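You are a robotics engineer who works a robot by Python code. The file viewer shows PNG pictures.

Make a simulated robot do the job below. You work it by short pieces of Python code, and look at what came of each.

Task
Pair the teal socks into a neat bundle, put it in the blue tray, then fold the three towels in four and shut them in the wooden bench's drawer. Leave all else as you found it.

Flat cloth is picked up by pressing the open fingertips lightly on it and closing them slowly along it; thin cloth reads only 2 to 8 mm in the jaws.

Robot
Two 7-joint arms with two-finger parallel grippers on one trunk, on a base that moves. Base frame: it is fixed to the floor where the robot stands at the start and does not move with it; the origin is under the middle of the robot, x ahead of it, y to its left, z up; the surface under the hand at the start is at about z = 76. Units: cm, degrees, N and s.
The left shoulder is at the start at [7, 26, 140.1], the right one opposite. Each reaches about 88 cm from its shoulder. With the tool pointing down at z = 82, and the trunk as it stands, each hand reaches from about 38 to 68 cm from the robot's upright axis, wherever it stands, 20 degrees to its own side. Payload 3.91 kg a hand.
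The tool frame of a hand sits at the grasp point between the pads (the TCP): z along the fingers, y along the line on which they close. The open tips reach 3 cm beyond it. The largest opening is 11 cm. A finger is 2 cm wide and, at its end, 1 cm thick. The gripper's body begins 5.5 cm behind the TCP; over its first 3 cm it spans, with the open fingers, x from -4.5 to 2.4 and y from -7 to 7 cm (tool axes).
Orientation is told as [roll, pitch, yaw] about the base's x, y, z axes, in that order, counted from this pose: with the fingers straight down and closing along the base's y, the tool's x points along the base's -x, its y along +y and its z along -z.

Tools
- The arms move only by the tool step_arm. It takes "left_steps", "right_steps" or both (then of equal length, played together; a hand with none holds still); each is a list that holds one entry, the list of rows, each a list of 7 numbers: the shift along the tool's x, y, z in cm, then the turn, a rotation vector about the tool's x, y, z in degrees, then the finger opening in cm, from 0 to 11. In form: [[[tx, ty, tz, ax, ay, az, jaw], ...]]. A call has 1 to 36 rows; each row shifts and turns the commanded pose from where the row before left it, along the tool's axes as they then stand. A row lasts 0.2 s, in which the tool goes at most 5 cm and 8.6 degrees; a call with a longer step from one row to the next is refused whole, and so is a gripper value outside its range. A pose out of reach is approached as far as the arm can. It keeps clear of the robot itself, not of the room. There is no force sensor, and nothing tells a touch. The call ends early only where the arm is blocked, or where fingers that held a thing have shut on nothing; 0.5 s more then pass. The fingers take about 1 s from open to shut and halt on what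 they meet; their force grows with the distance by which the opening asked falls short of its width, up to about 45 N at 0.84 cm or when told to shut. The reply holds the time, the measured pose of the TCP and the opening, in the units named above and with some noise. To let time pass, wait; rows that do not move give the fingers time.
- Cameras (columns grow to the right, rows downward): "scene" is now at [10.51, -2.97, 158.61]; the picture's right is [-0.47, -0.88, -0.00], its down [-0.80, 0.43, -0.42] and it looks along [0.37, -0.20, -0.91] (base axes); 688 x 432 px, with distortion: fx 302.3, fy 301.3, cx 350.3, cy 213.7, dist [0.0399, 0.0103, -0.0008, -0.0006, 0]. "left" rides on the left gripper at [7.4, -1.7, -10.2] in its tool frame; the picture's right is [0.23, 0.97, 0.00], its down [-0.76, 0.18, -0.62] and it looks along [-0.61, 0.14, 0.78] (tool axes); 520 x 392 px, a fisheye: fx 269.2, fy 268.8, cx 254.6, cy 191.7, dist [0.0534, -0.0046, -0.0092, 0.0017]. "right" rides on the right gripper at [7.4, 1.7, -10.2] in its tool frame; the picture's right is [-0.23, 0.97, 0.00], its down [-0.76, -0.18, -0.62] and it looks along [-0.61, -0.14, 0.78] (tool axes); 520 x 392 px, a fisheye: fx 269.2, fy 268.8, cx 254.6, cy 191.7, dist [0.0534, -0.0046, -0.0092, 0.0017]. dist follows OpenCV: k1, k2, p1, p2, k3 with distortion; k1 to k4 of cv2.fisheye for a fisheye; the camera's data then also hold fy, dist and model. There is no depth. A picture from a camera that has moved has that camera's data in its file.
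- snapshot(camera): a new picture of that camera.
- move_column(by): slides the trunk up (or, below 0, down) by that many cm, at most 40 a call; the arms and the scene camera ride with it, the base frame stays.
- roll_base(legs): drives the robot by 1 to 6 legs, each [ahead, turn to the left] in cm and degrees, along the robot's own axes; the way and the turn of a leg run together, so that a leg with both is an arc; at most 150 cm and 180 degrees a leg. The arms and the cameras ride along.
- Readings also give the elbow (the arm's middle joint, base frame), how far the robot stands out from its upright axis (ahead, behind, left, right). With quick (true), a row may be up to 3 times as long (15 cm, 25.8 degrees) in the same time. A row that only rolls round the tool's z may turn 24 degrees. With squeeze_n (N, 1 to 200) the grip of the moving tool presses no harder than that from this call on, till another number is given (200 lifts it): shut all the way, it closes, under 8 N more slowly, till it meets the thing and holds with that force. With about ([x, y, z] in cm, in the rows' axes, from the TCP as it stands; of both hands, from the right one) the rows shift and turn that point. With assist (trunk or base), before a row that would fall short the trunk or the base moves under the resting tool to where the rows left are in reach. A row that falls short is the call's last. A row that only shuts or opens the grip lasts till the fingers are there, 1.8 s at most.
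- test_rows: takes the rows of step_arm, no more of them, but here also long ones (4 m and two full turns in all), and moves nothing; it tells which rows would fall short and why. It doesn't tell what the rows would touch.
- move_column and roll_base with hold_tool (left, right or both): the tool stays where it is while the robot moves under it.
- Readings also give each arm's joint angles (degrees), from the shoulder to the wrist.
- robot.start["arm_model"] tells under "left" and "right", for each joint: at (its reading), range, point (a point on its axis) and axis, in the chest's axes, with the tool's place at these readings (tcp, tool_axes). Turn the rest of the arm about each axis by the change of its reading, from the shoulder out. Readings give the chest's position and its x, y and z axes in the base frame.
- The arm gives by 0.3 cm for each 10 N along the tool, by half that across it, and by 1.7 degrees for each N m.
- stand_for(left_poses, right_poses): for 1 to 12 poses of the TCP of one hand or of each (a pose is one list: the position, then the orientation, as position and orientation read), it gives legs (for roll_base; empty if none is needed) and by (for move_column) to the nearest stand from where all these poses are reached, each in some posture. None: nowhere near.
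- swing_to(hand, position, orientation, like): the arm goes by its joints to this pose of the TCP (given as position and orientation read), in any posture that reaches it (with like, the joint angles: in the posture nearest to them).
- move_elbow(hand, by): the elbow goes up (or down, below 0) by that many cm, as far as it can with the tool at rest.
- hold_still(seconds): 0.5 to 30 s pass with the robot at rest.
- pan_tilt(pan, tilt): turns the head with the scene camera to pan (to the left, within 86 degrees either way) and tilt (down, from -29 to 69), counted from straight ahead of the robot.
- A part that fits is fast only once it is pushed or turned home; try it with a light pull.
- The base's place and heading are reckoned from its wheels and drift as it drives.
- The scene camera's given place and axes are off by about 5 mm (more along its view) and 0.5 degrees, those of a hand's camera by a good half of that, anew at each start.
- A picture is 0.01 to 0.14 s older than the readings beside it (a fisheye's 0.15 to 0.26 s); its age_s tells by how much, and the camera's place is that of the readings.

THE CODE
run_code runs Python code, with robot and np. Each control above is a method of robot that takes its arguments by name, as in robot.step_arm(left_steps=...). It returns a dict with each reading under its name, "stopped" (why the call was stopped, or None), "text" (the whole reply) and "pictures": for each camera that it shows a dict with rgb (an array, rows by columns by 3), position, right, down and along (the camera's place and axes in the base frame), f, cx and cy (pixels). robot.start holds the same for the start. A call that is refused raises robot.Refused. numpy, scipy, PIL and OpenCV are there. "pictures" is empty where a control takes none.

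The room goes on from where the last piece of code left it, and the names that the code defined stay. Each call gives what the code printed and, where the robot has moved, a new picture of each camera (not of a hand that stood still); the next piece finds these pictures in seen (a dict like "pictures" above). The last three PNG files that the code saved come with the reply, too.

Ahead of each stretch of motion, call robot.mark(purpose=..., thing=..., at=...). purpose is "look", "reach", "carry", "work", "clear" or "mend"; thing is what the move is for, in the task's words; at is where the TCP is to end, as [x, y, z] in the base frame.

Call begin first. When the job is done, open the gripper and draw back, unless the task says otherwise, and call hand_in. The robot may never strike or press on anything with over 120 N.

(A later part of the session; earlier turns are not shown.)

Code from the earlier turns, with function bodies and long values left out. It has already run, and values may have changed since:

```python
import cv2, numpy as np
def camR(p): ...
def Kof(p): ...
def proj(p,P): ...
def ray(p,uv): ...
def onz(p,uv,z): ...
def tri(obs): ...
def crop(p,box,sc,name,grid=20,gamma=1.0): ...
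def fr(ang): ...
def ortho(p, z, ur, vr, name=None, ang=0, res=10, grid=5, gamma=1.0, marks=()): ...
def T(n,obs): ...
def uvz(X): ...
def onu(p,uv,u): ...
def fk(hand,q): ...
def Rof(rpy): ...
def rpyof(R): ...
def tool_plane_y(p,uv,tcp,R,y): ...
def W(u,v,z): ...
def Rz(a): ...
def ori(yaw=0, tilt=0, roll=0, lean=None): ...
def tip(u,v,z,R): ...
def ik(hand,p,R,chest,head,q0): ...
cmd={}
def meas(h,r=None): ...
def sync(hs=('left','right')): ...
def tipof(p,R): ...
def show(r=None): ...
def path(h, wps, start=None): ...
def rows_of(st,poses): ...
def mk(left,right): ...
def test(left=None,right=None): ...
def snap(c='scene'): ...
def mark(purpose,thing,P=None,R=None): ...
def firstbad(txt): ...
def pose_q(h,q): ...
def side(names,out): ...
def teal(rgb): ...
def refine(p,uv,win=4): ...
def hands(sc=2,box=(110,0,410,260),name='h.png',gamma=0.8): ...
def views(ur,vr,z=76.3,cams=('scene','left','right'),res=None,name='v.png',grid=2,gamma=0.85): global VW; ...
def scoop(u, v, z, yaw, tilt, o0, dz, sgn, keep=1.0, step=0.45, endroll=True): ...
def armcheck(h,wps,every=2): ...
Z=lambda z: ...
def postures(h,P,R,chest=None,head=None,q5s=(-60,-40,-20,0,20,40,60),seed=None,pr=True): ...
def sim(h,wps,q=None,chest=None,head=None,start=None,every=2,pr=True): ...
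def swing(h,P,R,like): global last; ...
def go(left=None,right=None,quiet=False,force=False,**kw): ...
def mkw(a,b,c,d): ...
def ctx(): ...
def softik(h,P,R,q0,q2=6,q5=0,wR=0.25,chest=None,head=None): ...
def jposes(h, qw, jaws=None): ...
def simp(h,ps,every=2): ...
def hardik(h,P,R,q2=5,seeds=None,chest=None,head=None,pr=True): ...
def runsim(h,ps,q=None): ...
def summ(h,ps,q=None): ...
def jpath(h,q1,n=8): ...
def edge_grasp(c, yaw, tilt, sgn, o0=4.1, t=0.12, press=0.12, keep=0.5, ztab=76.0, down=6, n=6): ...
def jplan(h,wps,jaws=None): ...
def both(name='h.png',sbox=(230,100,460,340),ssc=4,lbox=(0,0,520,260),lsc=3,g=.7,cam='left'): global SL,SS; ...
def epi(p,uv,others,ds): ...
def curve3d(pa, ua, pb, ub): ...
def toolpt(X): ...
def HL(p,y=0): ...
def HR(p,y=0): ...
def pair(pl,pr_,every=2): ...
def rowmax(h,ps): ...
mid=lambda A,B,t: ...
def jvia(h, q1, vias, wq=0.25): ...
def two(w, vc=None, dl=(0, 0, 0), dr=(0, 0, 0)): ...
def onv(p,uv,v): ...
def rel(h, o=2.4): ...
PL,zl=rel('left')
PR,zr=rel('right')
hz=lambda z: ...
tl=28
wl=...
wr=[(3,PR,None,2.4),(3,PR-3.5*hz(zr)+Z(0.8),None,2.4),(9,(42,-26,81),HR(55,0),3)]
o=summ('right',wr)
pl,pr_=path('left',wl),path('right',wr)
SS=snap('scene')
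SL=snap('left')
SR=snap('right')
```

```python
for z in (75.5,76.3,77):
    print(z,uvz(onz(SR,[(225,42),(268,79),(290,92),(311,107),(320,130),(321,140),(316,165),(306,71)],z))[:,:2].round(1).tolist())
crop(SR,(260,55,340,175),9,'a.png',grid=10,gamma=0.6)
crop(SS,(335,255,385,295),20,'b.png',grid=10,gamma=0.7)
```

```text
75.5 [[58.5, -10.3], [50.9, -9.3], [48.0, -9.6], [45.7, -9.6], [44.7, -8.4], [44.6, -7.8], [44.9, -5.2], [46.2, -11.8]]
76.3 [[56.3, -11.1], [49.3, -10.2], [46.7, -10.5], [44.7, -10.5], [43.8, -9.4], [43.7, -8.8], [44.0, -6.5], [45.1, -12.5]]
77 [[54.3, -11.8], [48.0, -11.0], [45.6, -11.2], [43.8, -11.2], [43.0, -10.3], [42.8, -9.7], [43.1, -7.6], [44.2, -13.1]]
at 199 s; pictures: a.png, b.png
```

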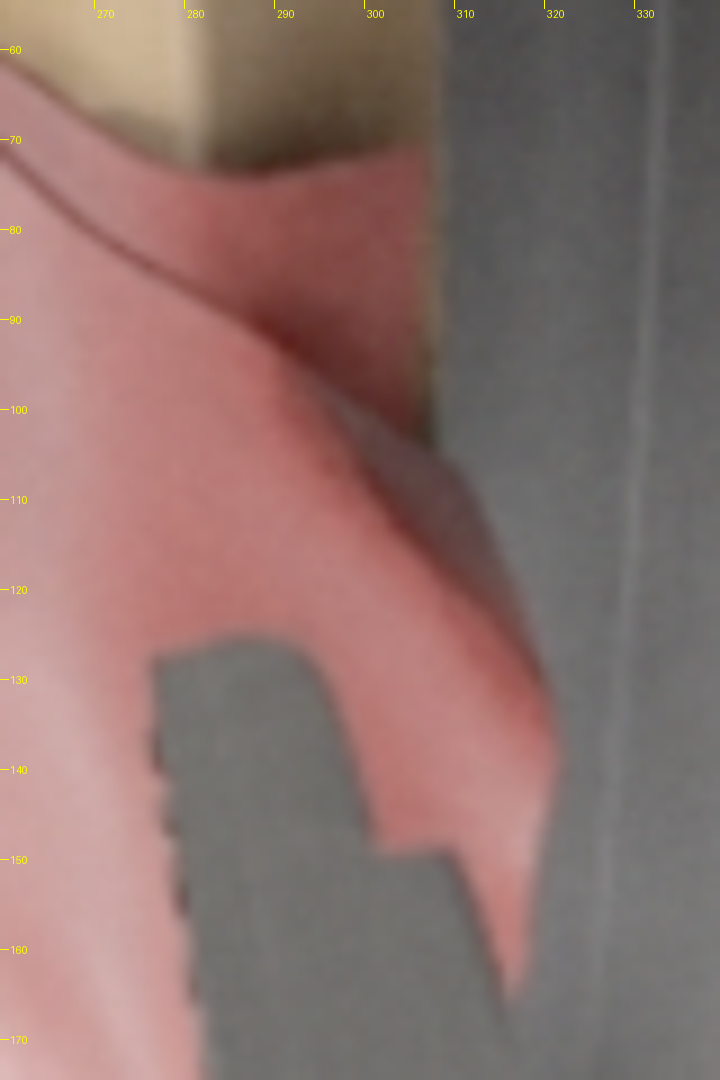

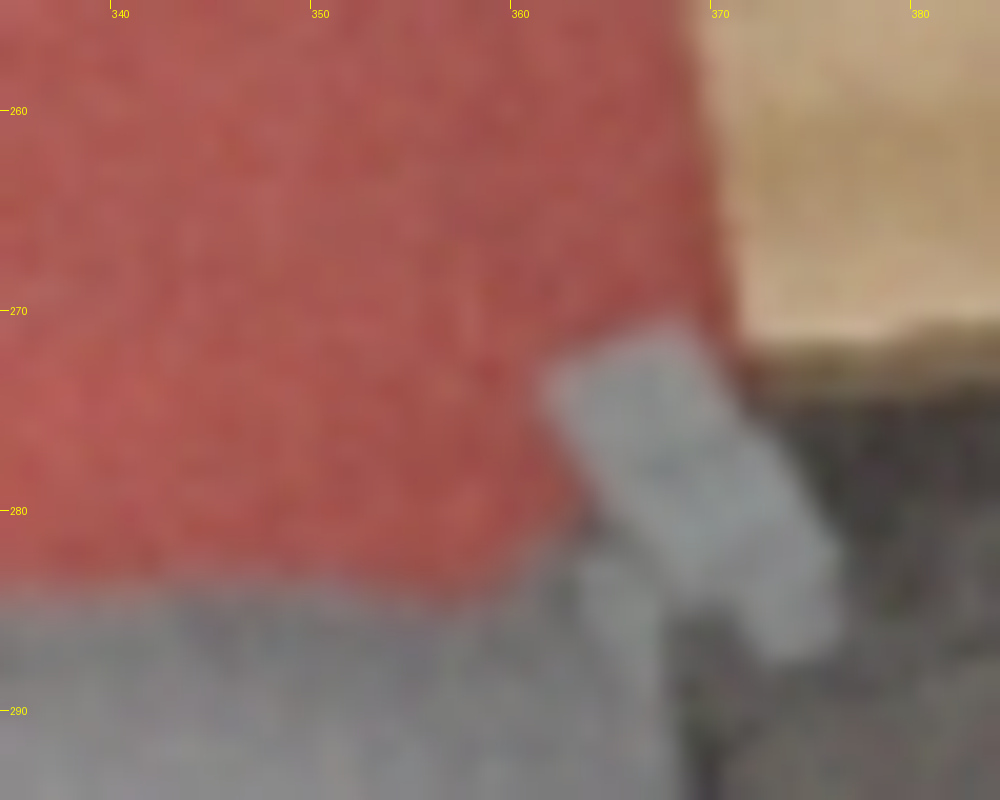

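```python
mark('reach','red towel, right end of the folded strip',(53.2,-9.6,81),ori(0,tl,0))
go(pl[6:],pr_[6:])
SS=snap('scene'); SL=snap('left'); SR=snap('right')
crop(SL,(100,20,420,250),4,'a.png',grid=20,gamma=0.7); crop(SR,(150,60,400,260),5,'b.png',grid=20,gamma=0.7)
views((42,64),(-18,2),z=76.3,cams=('left',),name='c.png')
```

```text
t 206.4 stopped None base [0.61, -0.04, -22.1] chest 136.63
  left tip [53.19 -9.55 81.08] cmd [53.2 -9.6 81. ] rpy [ -0.2 -28.1   0.3] w 4.17 q [30.3, -9.7, -67.1, 63.8, 6.1, -73.5, 61.8] elb [ 27.  17. 105.]
  right tip [ 42.01 -25.8   81.04] cmd [ 42. -26.  81.] rpy [-55.2  -0.2  90.1] w 2.97 q [-22.1, 18.7, -24.3, 107.0, 22.2, -27.8, -77.2] elb [ -3. -37. 102.]
at 206 s; pictures: scene, right, left, a.png, b.png, c.png
```

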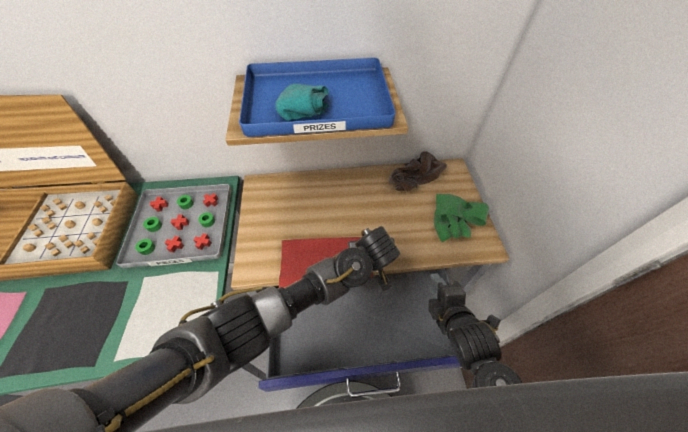

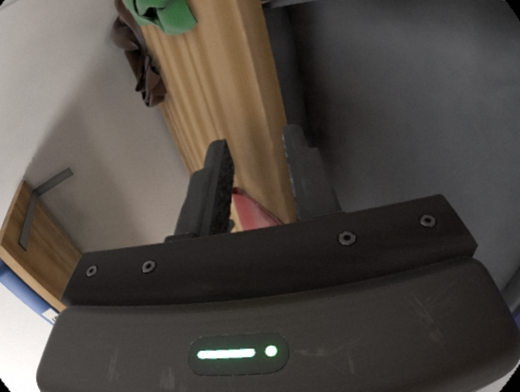

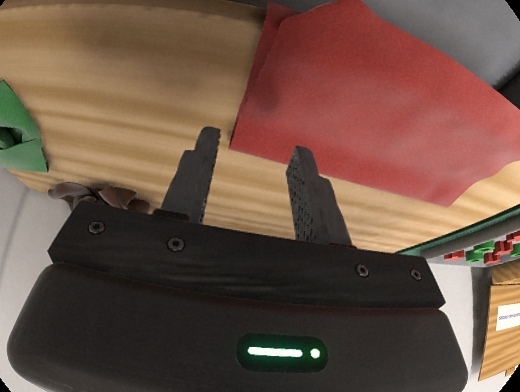

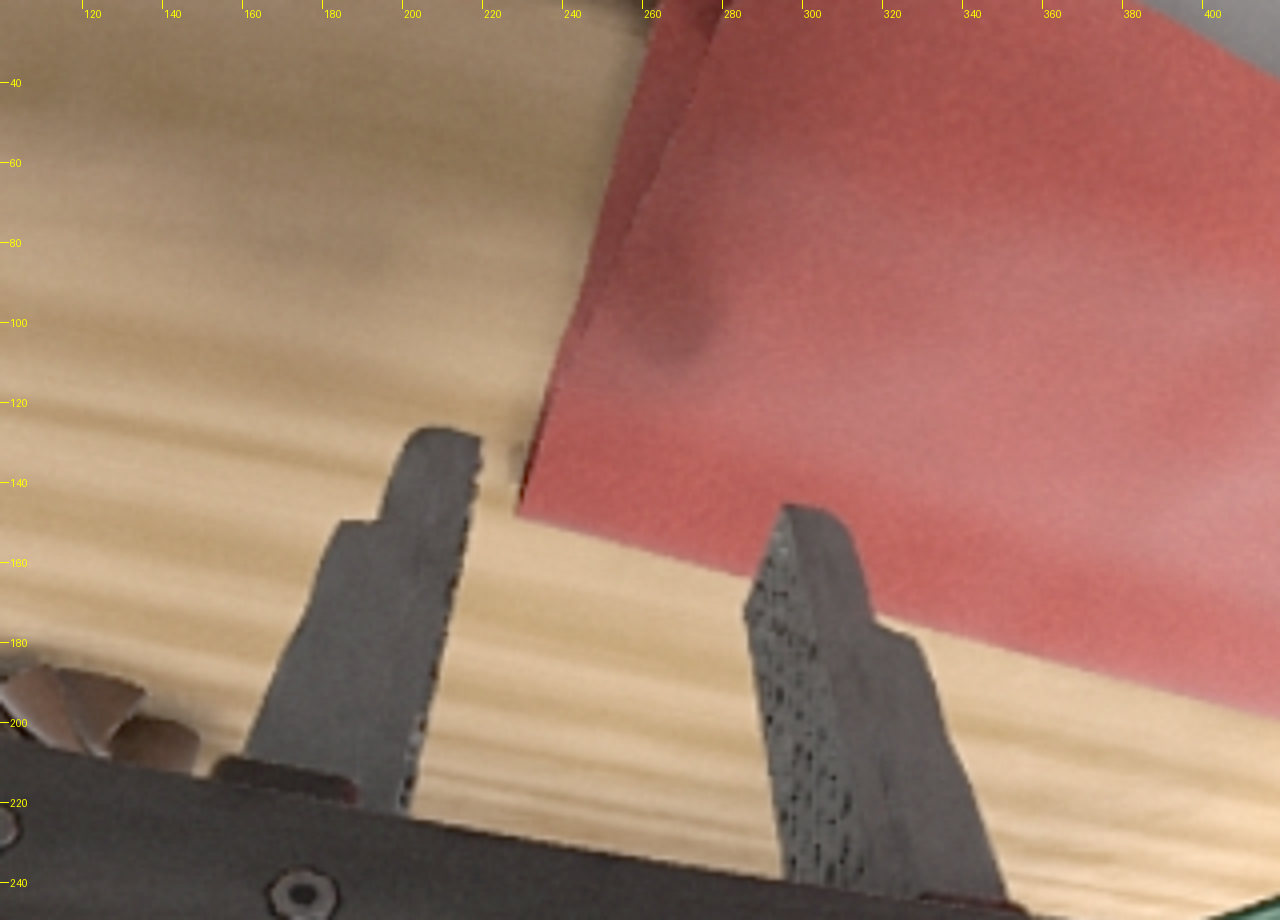

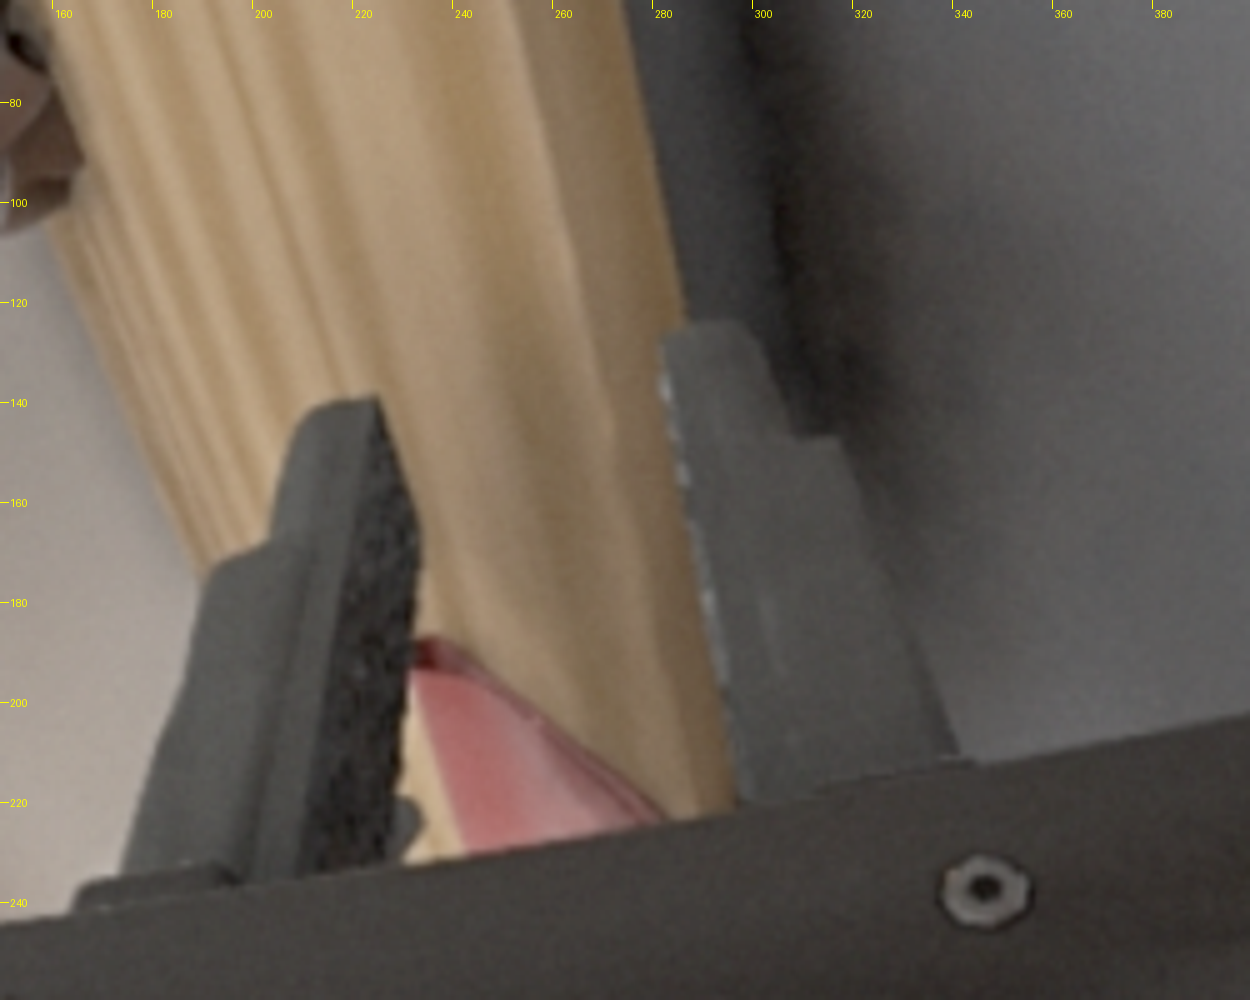

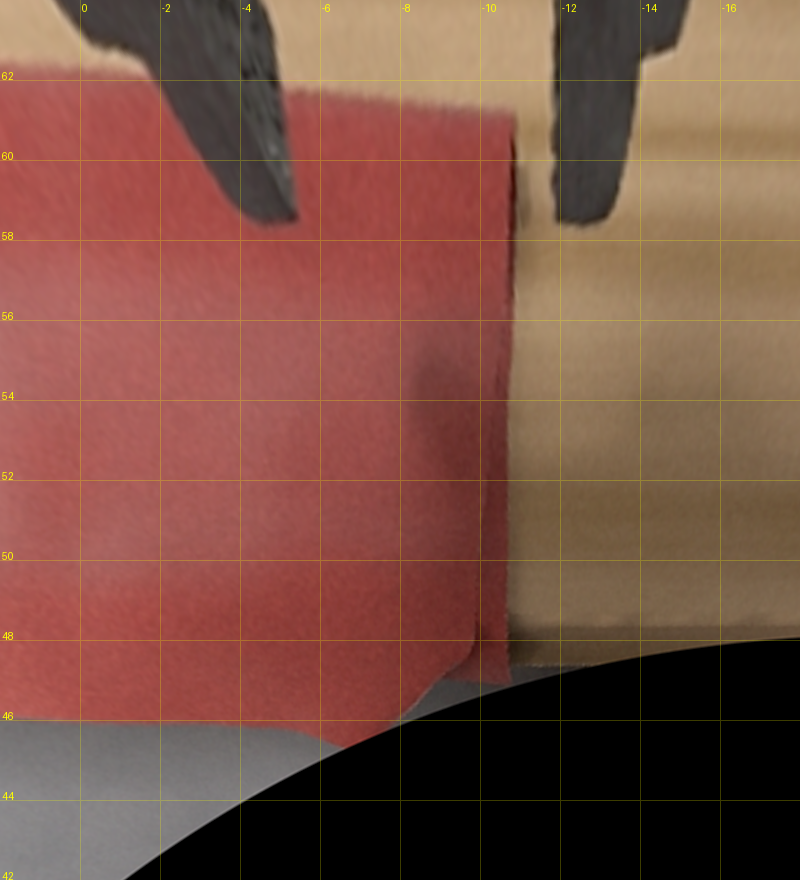

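```python
d,c=edge_grasp((53.3,-9.6),0,tl,-1,o0=4.1,t=0.14,press=0.15,keep=0.5,down=5,n=8)
print([(n,None if P is None else np.round(P,2).tolist(),j) for n,P,R,j in d+c])
mark('reach','red towel, right end of the folded strip',d[0][1],d[0][2])
go(left=d); SL1=snap('left')
go(left=c); SL2=snap('left')
crop(SL1,(150,40,370,230),5,'a.png',grid=20,gamma=0.7); crop(SL2,(150,40,370,230),5,'b.png',grid=20,gamma=0.7)
```

```text
[(5, [53.3, -9.6, 76.42], 4.1), (4, [53.3, -9.24, 76.42], 2.65), (4, [53.3, -8.88, 76.43], 1.2), (2, [53.3, -8.67, 76.43], 0.0), (1, None, 0.0)]
t 208.3 stopped None base [0.61, -0.04, -22.1] chest 136.66
  left tip [53.33 -9.6  76.57] cmd [53.3  -9.6  76.42] rpy [  2.  -28.   -0.2] w 4.17 q [34.6, -12.4, -74.0, 49.9, -5.6, -65.2, 79.2] elb [ 29.  15. 107.]
  right tip [ 42.   -25.87  81.02] cmd [ 42. -26.  81.] rpy [-55.2  -0.2  90.1] w 2.97 q [-22.1, 18.7, -24.3, 106.9, 22.2, -27.7, -77.2] elb [ -3. -37. 102.]
t 210.8 stopped None base [0.61, -0.04, -22.2] chest 136.66
  left tip [53.24 -8.76 76.61] cmd [53.3  -8.67 76.43] rpy [  3.5 -28.2   0.2] w 0.34 q [34.4, -11.9, -74.4, 50.7, -5.0, -67.2, 79.3] elb [ 29.  15. 107.]
  right tip [ 41.99 -25.87  81.03] cmd [ 42. -26.  81.] rpy [-55.2  -0.2  90.1] w 2.97 q [-22.1, 18.7, -24.3, 106.9, 22.2, -27.8, -77.2] elb [ -3. -37. 102.]
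at 211 s; pictures: scene, left, a.png, b.png
```

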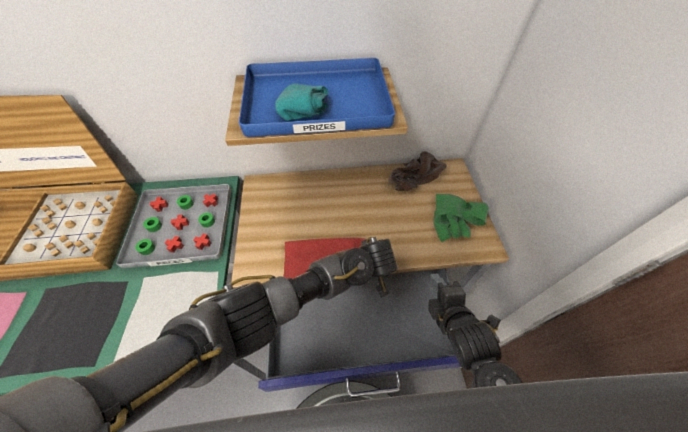

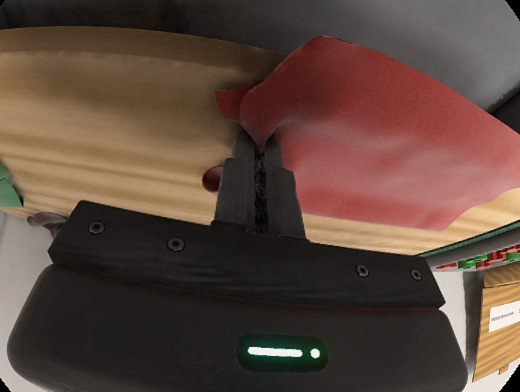

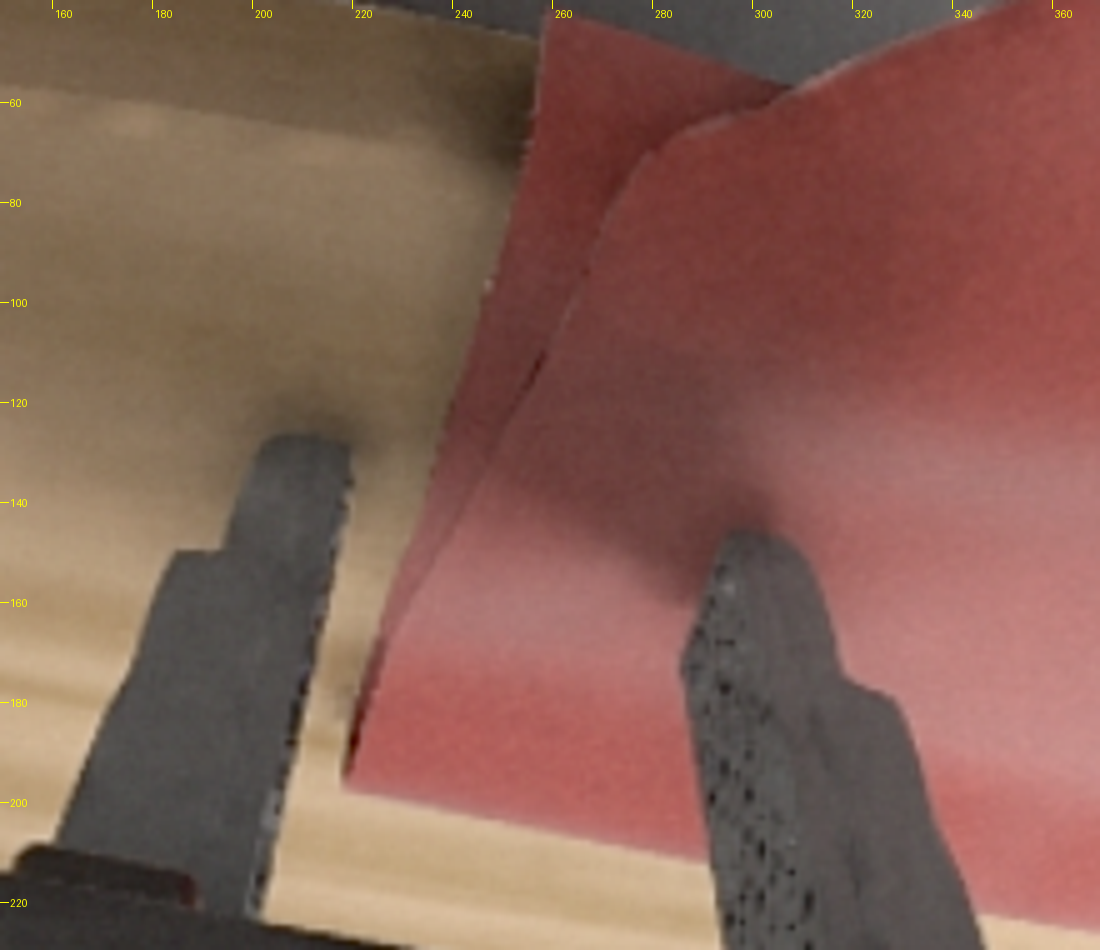

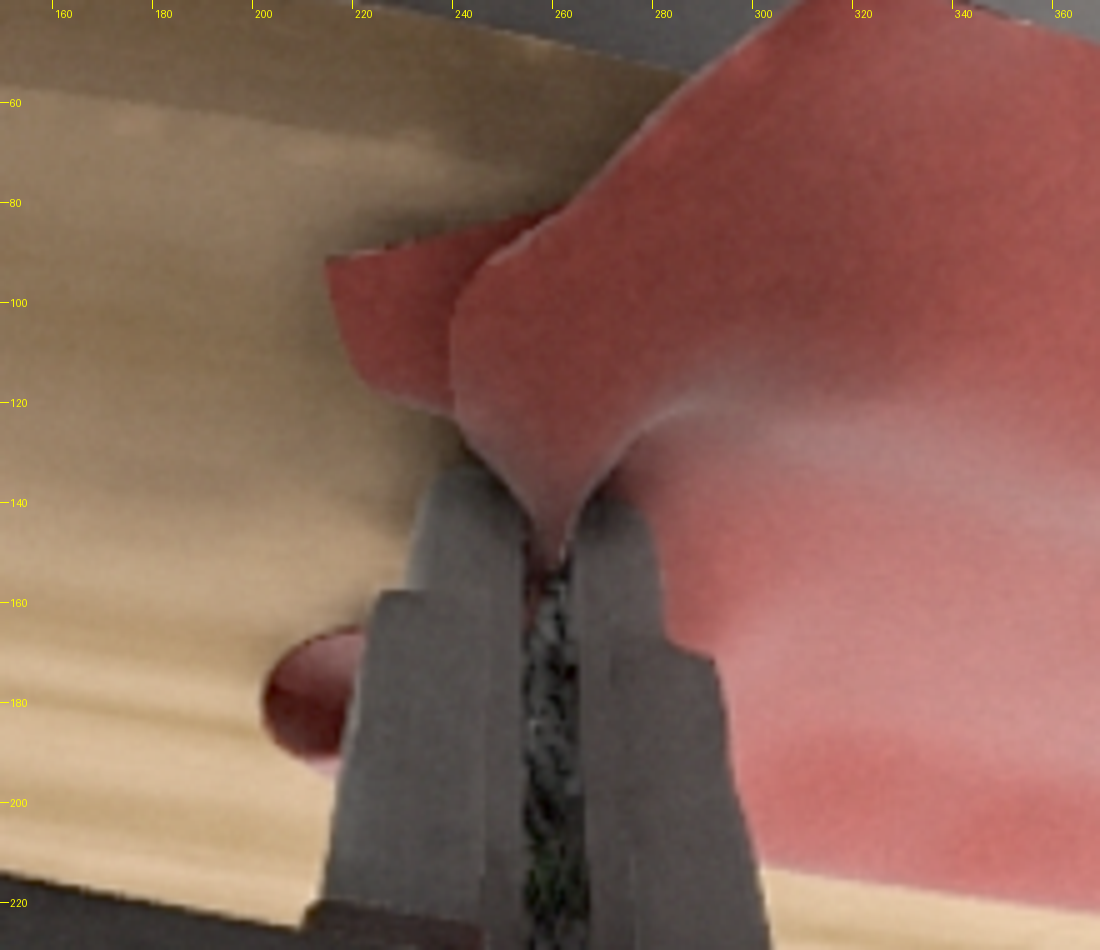

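```python
SS=snap('scene')
print(uvz(onz(SS,[(285,241),(284,270)],76.5)).round(1))
UF=53.2
w2=[(5,(UF,-5.5,81),ori(0,tl,0,lean=(0,-8)),0),(5,(UF,1,85.5),ori(0,tl,0,lean=(0,-22)),0),(5,(UF,7.8,82.8),ori(0,tl,0,lean=(0,-35)),0),(5,(UF,12,78.2),ori(0,tl,0,lean=(0,-42)),0)]
pl=path('left',w2); summ('left',pl); test(left=w2)
mark('work','red towel, second fold',w2[-1][1],w2[-1][2])
go(left=pl[:9]); SL=snap('left'); SS=snap('scene'); SR=snap('right')
crop(SL,(100,0,440,250),4,'a.png',grid=20,gamma=0.7); crop(SS,(260,200,400,310),7,'b.png',grid=20,gamma=0.8)
```

```text
[[60.5 14.2 76.5]
 [51.  14.2 76.5]]
left n 20 err 0.0 qend [ 11.  20. -26.  78. -38. -20.  79.] 
   qmin [ 11. -10. -73.  53. -39. -69.  79.] qmax [ 34.  20. -26.  94.  -6. -20.  84.] maxdq 6.0 
   elb [ 17.  16. 101.] [ 29.  38. 107.] j6 [43. -9. 93.] [ 43.  25. 104.] tip [53.2 -8.5 76.8] [53.3 12.  85.5]
left_steps 20 max step 1.87 2.85
every row is in reach
t 213.2 stopped None base [0.61, -0.04, -22.1] chest 136.64
  left tip [53.21 -0.34 85.25] cmd [53.2  -0.39 85.18] rpy [-21.5 -26.4   9.8] w 0.31 q [20.0, 7.5, -43.2, 91.4, -27.4, -65.2, 79.0] elb [ 23.  29. 102.]
  right tip [ 42.02 -25.88  81.01] cmd [ 42. -26.  81.] rpy [-55.2  -0.2  90.1] w 2.97 q [-22.1, 18.7, -24.3, 107.0, 22.2, -27.8, -77.2] elb [ -3. -37. 102.]
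at 213 s; pictures: scene, left, a.png, b.png
```

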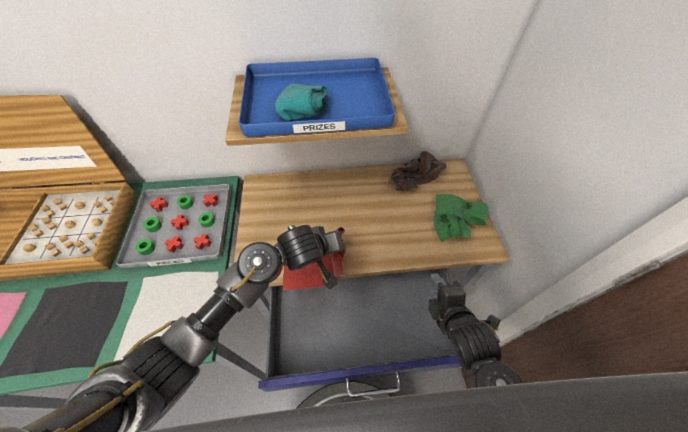

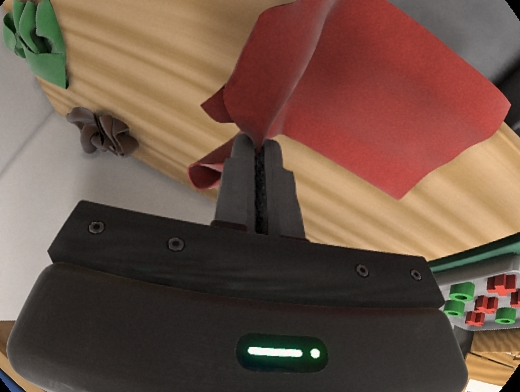

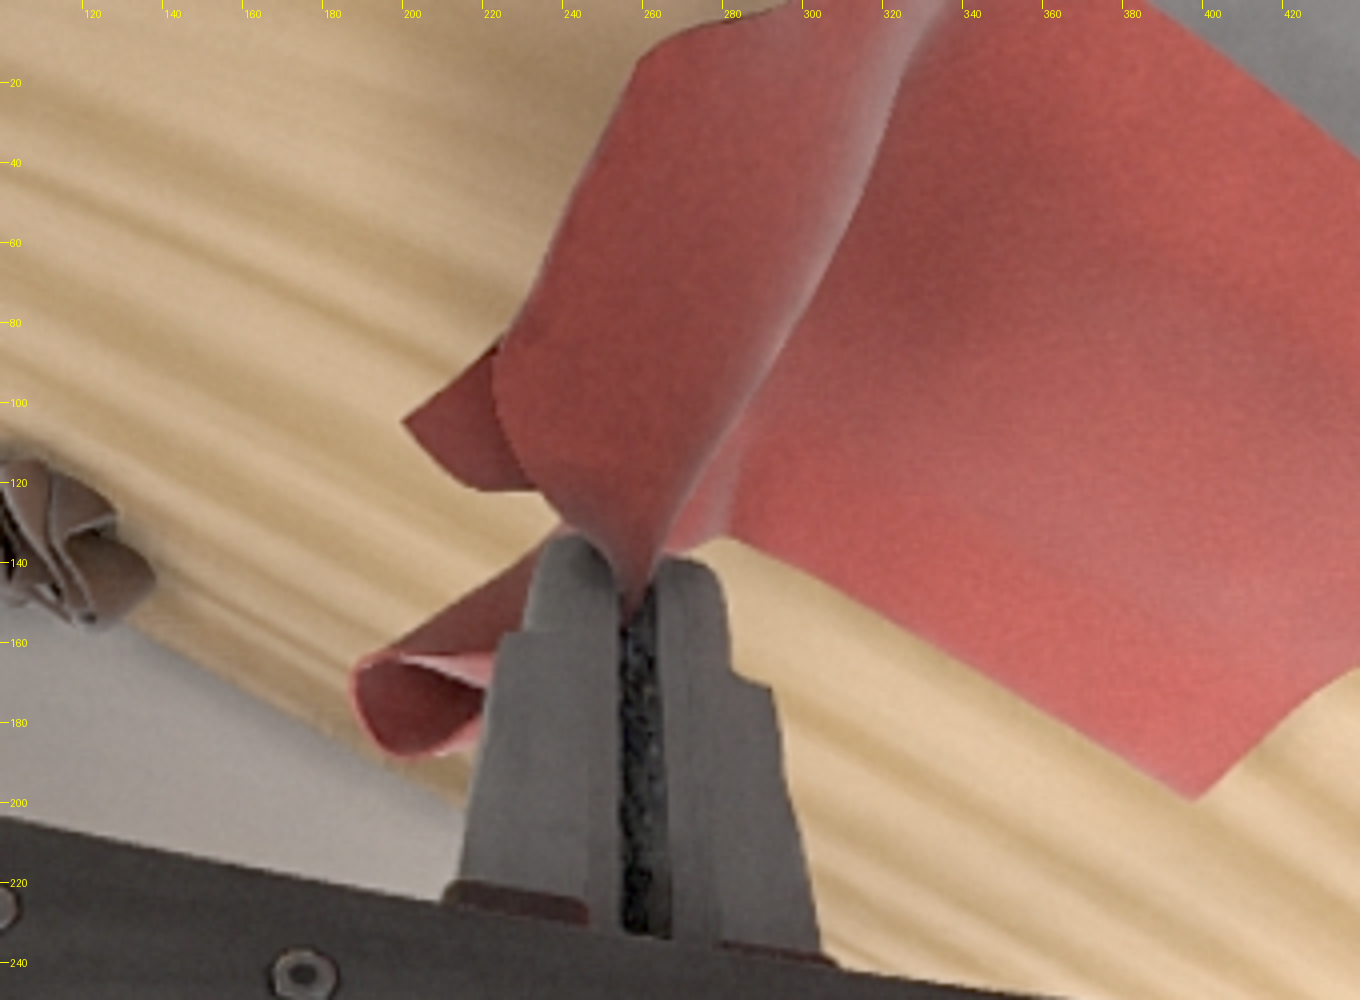

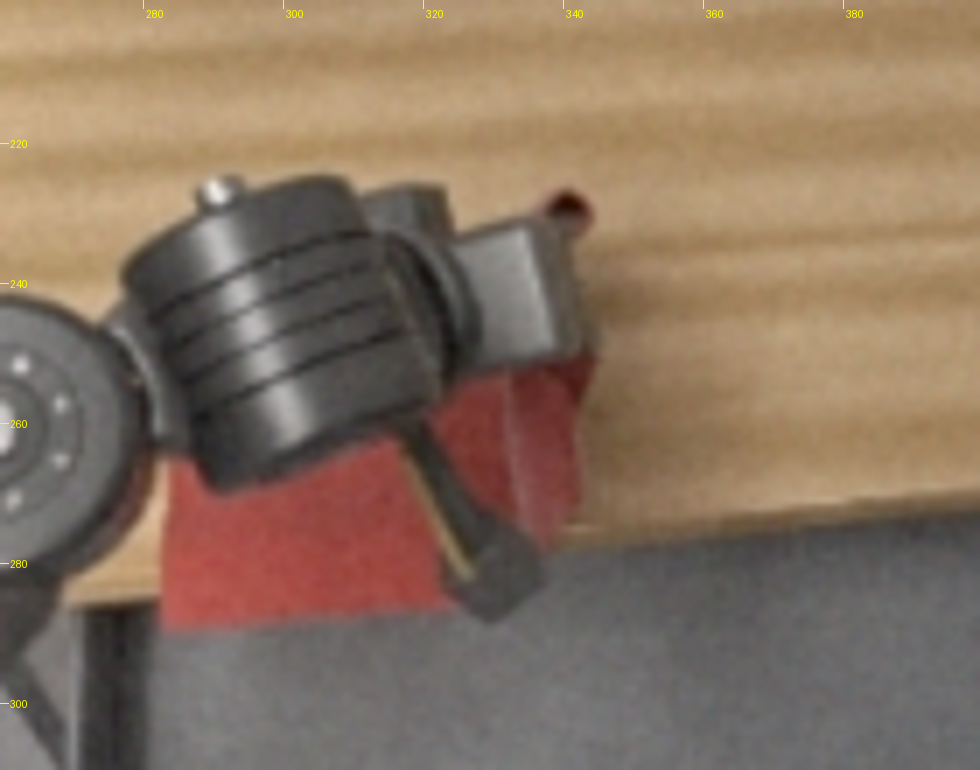

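```python
go(left=pl[9:]); SL=snap('left'); SS=snap('scene')
crop(SL,(80,0,440,250),4,'a.png',grid=20,gamma=0.7); crop(SS,(240,200,380,310),7,'b.png',grid=20,gamma=0.8)
views((42,66),(-6,20),z=76.4,cams=('scene','left'),name='c.png')
```

```text
t 215.8 stopped None base [0.61, -0.04, -22.1] chest 136.58
  left tip [53.19 12.   78.34] cmd [53.2 12.  78.2] rpy [-45.4 -20.6  19.5] w 0.31 q [10.7, 18.8, -23.5, 78.7, -39.6, -21.8, 76.8] elb [ 17.  37. 102.]
  right tip [ 42.   -25.84  81.04] cmd [ 42. -26.  81.] rpy [-55.2  -0.2  90.1] w 2.97 q [-22.1, 18.7, -24.2, 107.1, 22.2, -27.9, -77.2] elb [ -3. -37. 102.]
at 216 s; pictures: scene, left, a.png, b.png, c.png
```

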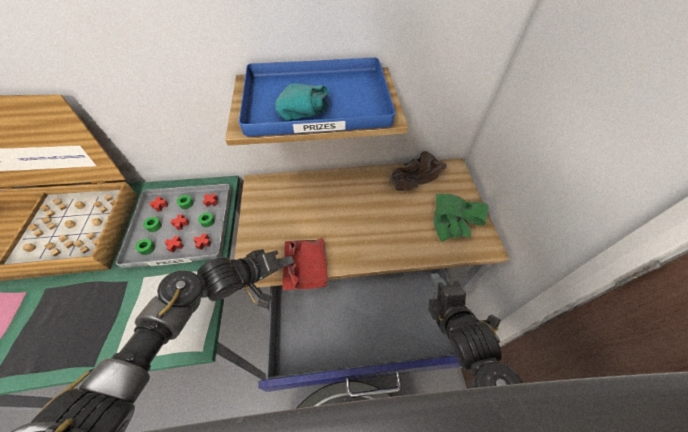

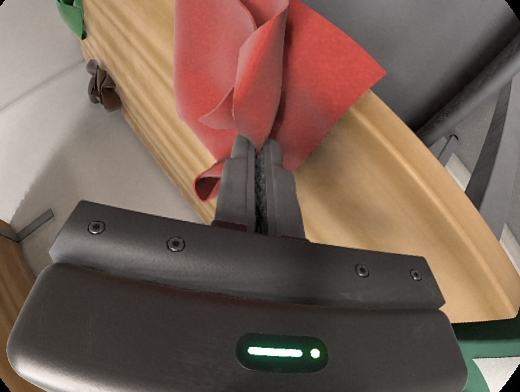

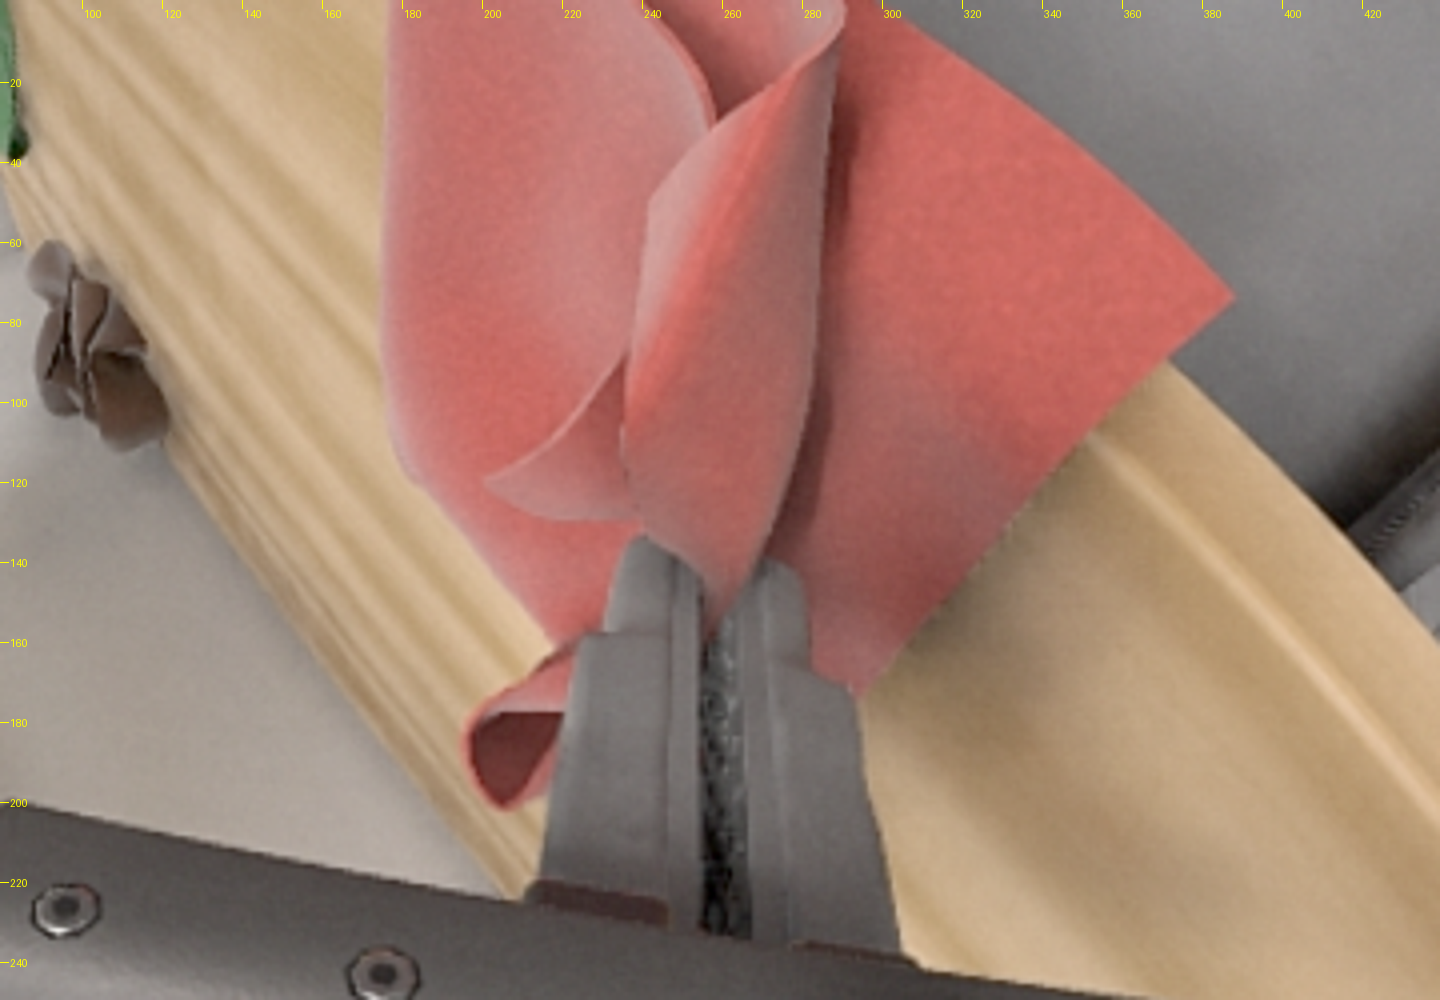

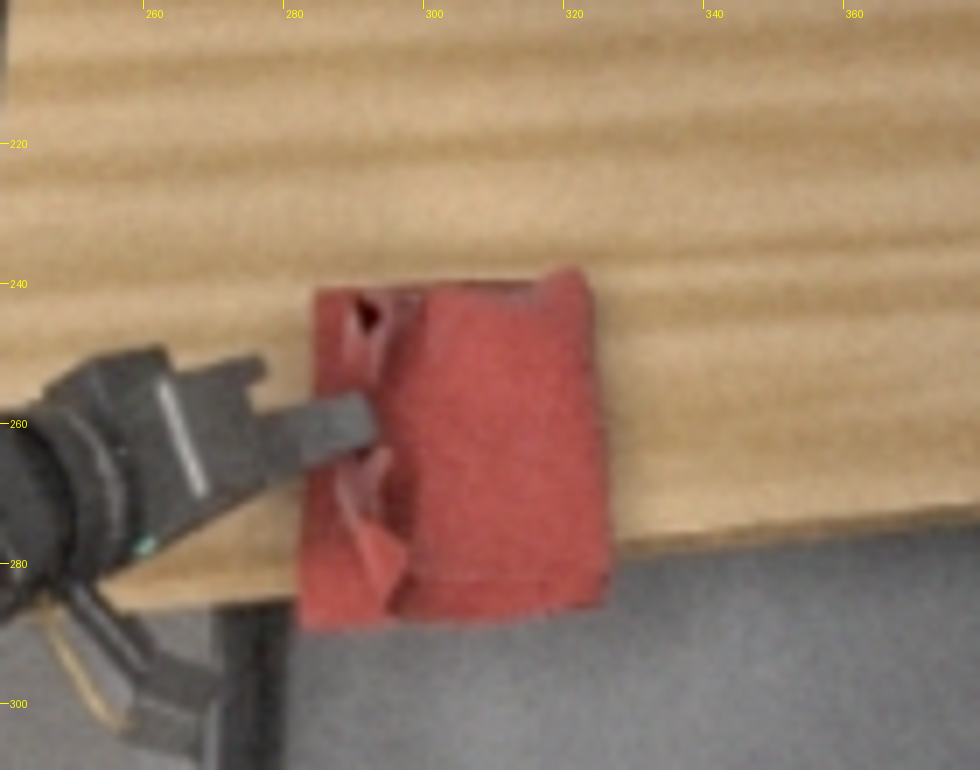

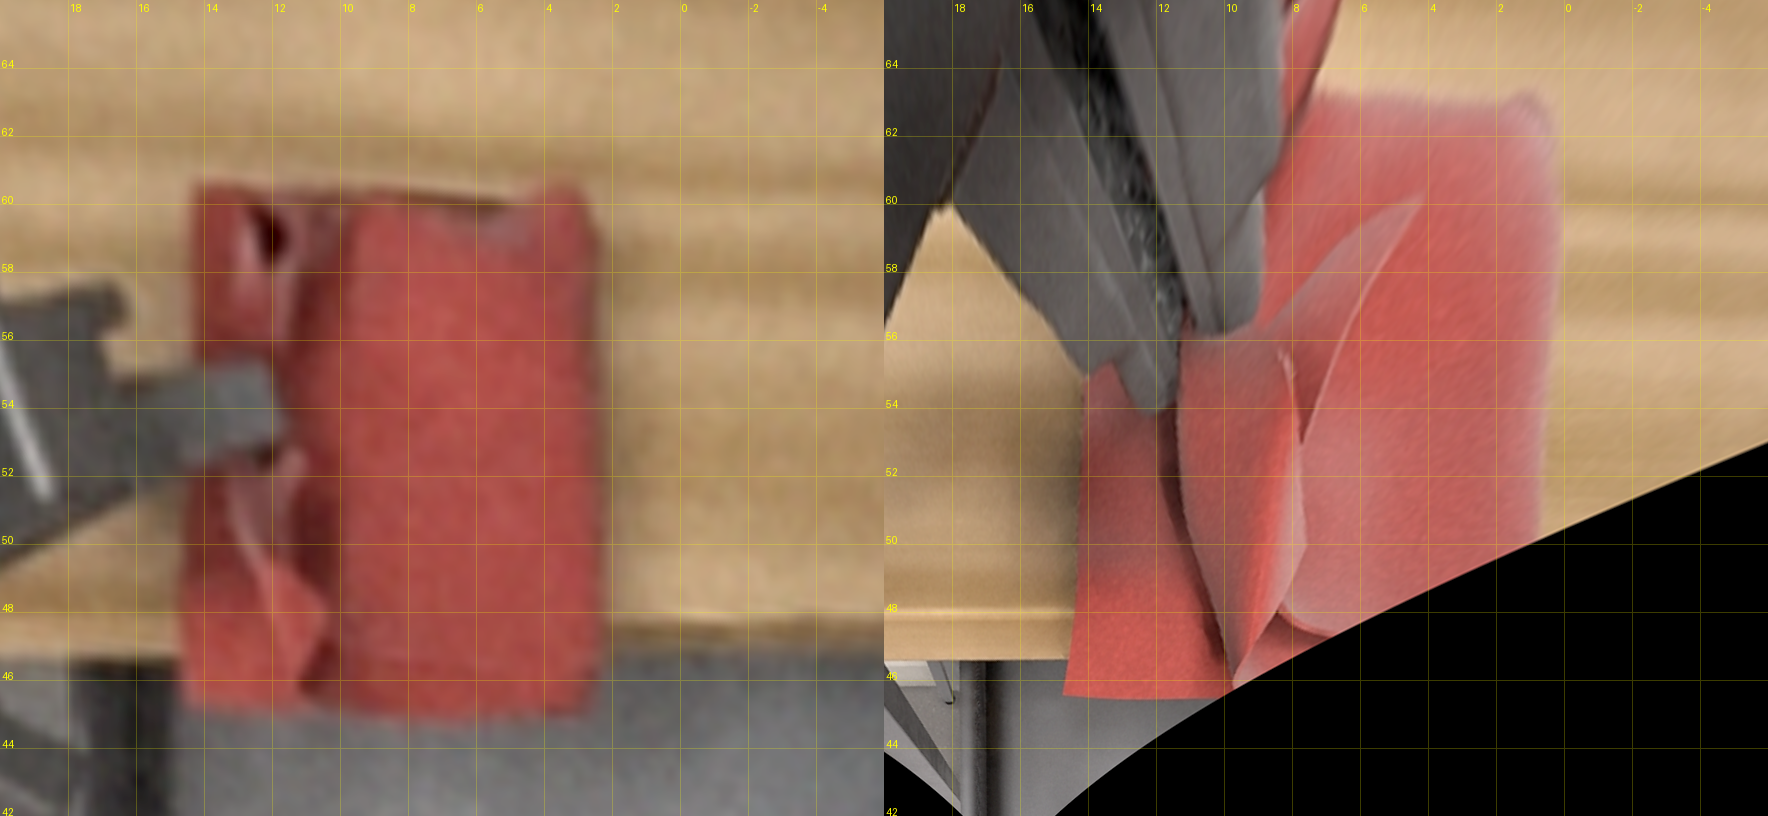

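```python
PL,zl=rel('left',3.8); print(PL,zl)
mark('clear','red towel, let go of the second fold',PL+np.array([0,0.3,-0.5]),cmd['left'][1])
go(left=[(6,PL+np.array([0,0.3,-0.5]),None,3.8)]); SL=snap('left'); SS=snap('scene')
crop(SL,(80,0,440,250),4,'a.png',grid=20,gamma=0.7); crop(SS,(240,200,380,310),7,'b.png',grid=20,gamma=0.8)
```

```text
[53.2  10.7  79.37] [ 0.47 -0.59 -0.66]
t 217.5 stopped None base [0.61, -0.04, -22.1] chest 136.58
  left tip [53.25 10.99 79.03] cmd [53.2  11.   78.87] rpy [-45.5 -20.4  19.5] w 3.81 q [10.8, 18.1, -23.7, 80.1, -39.8, -23.5, 77.8] elb [ 17.  37. 101.]
  right tip [ 42.01 -25.84  81.03] cmd [ 42. -26.  81.] rpy [-55.2  -0.2  90.1] w 2.97 q [-22.1, 18.7, -24.2, 107.1, 22.2, -27.9, -77.2] elb [ -3. -37. 102.]
at 218 s; pictures: scene, left, a.png, b.png
```

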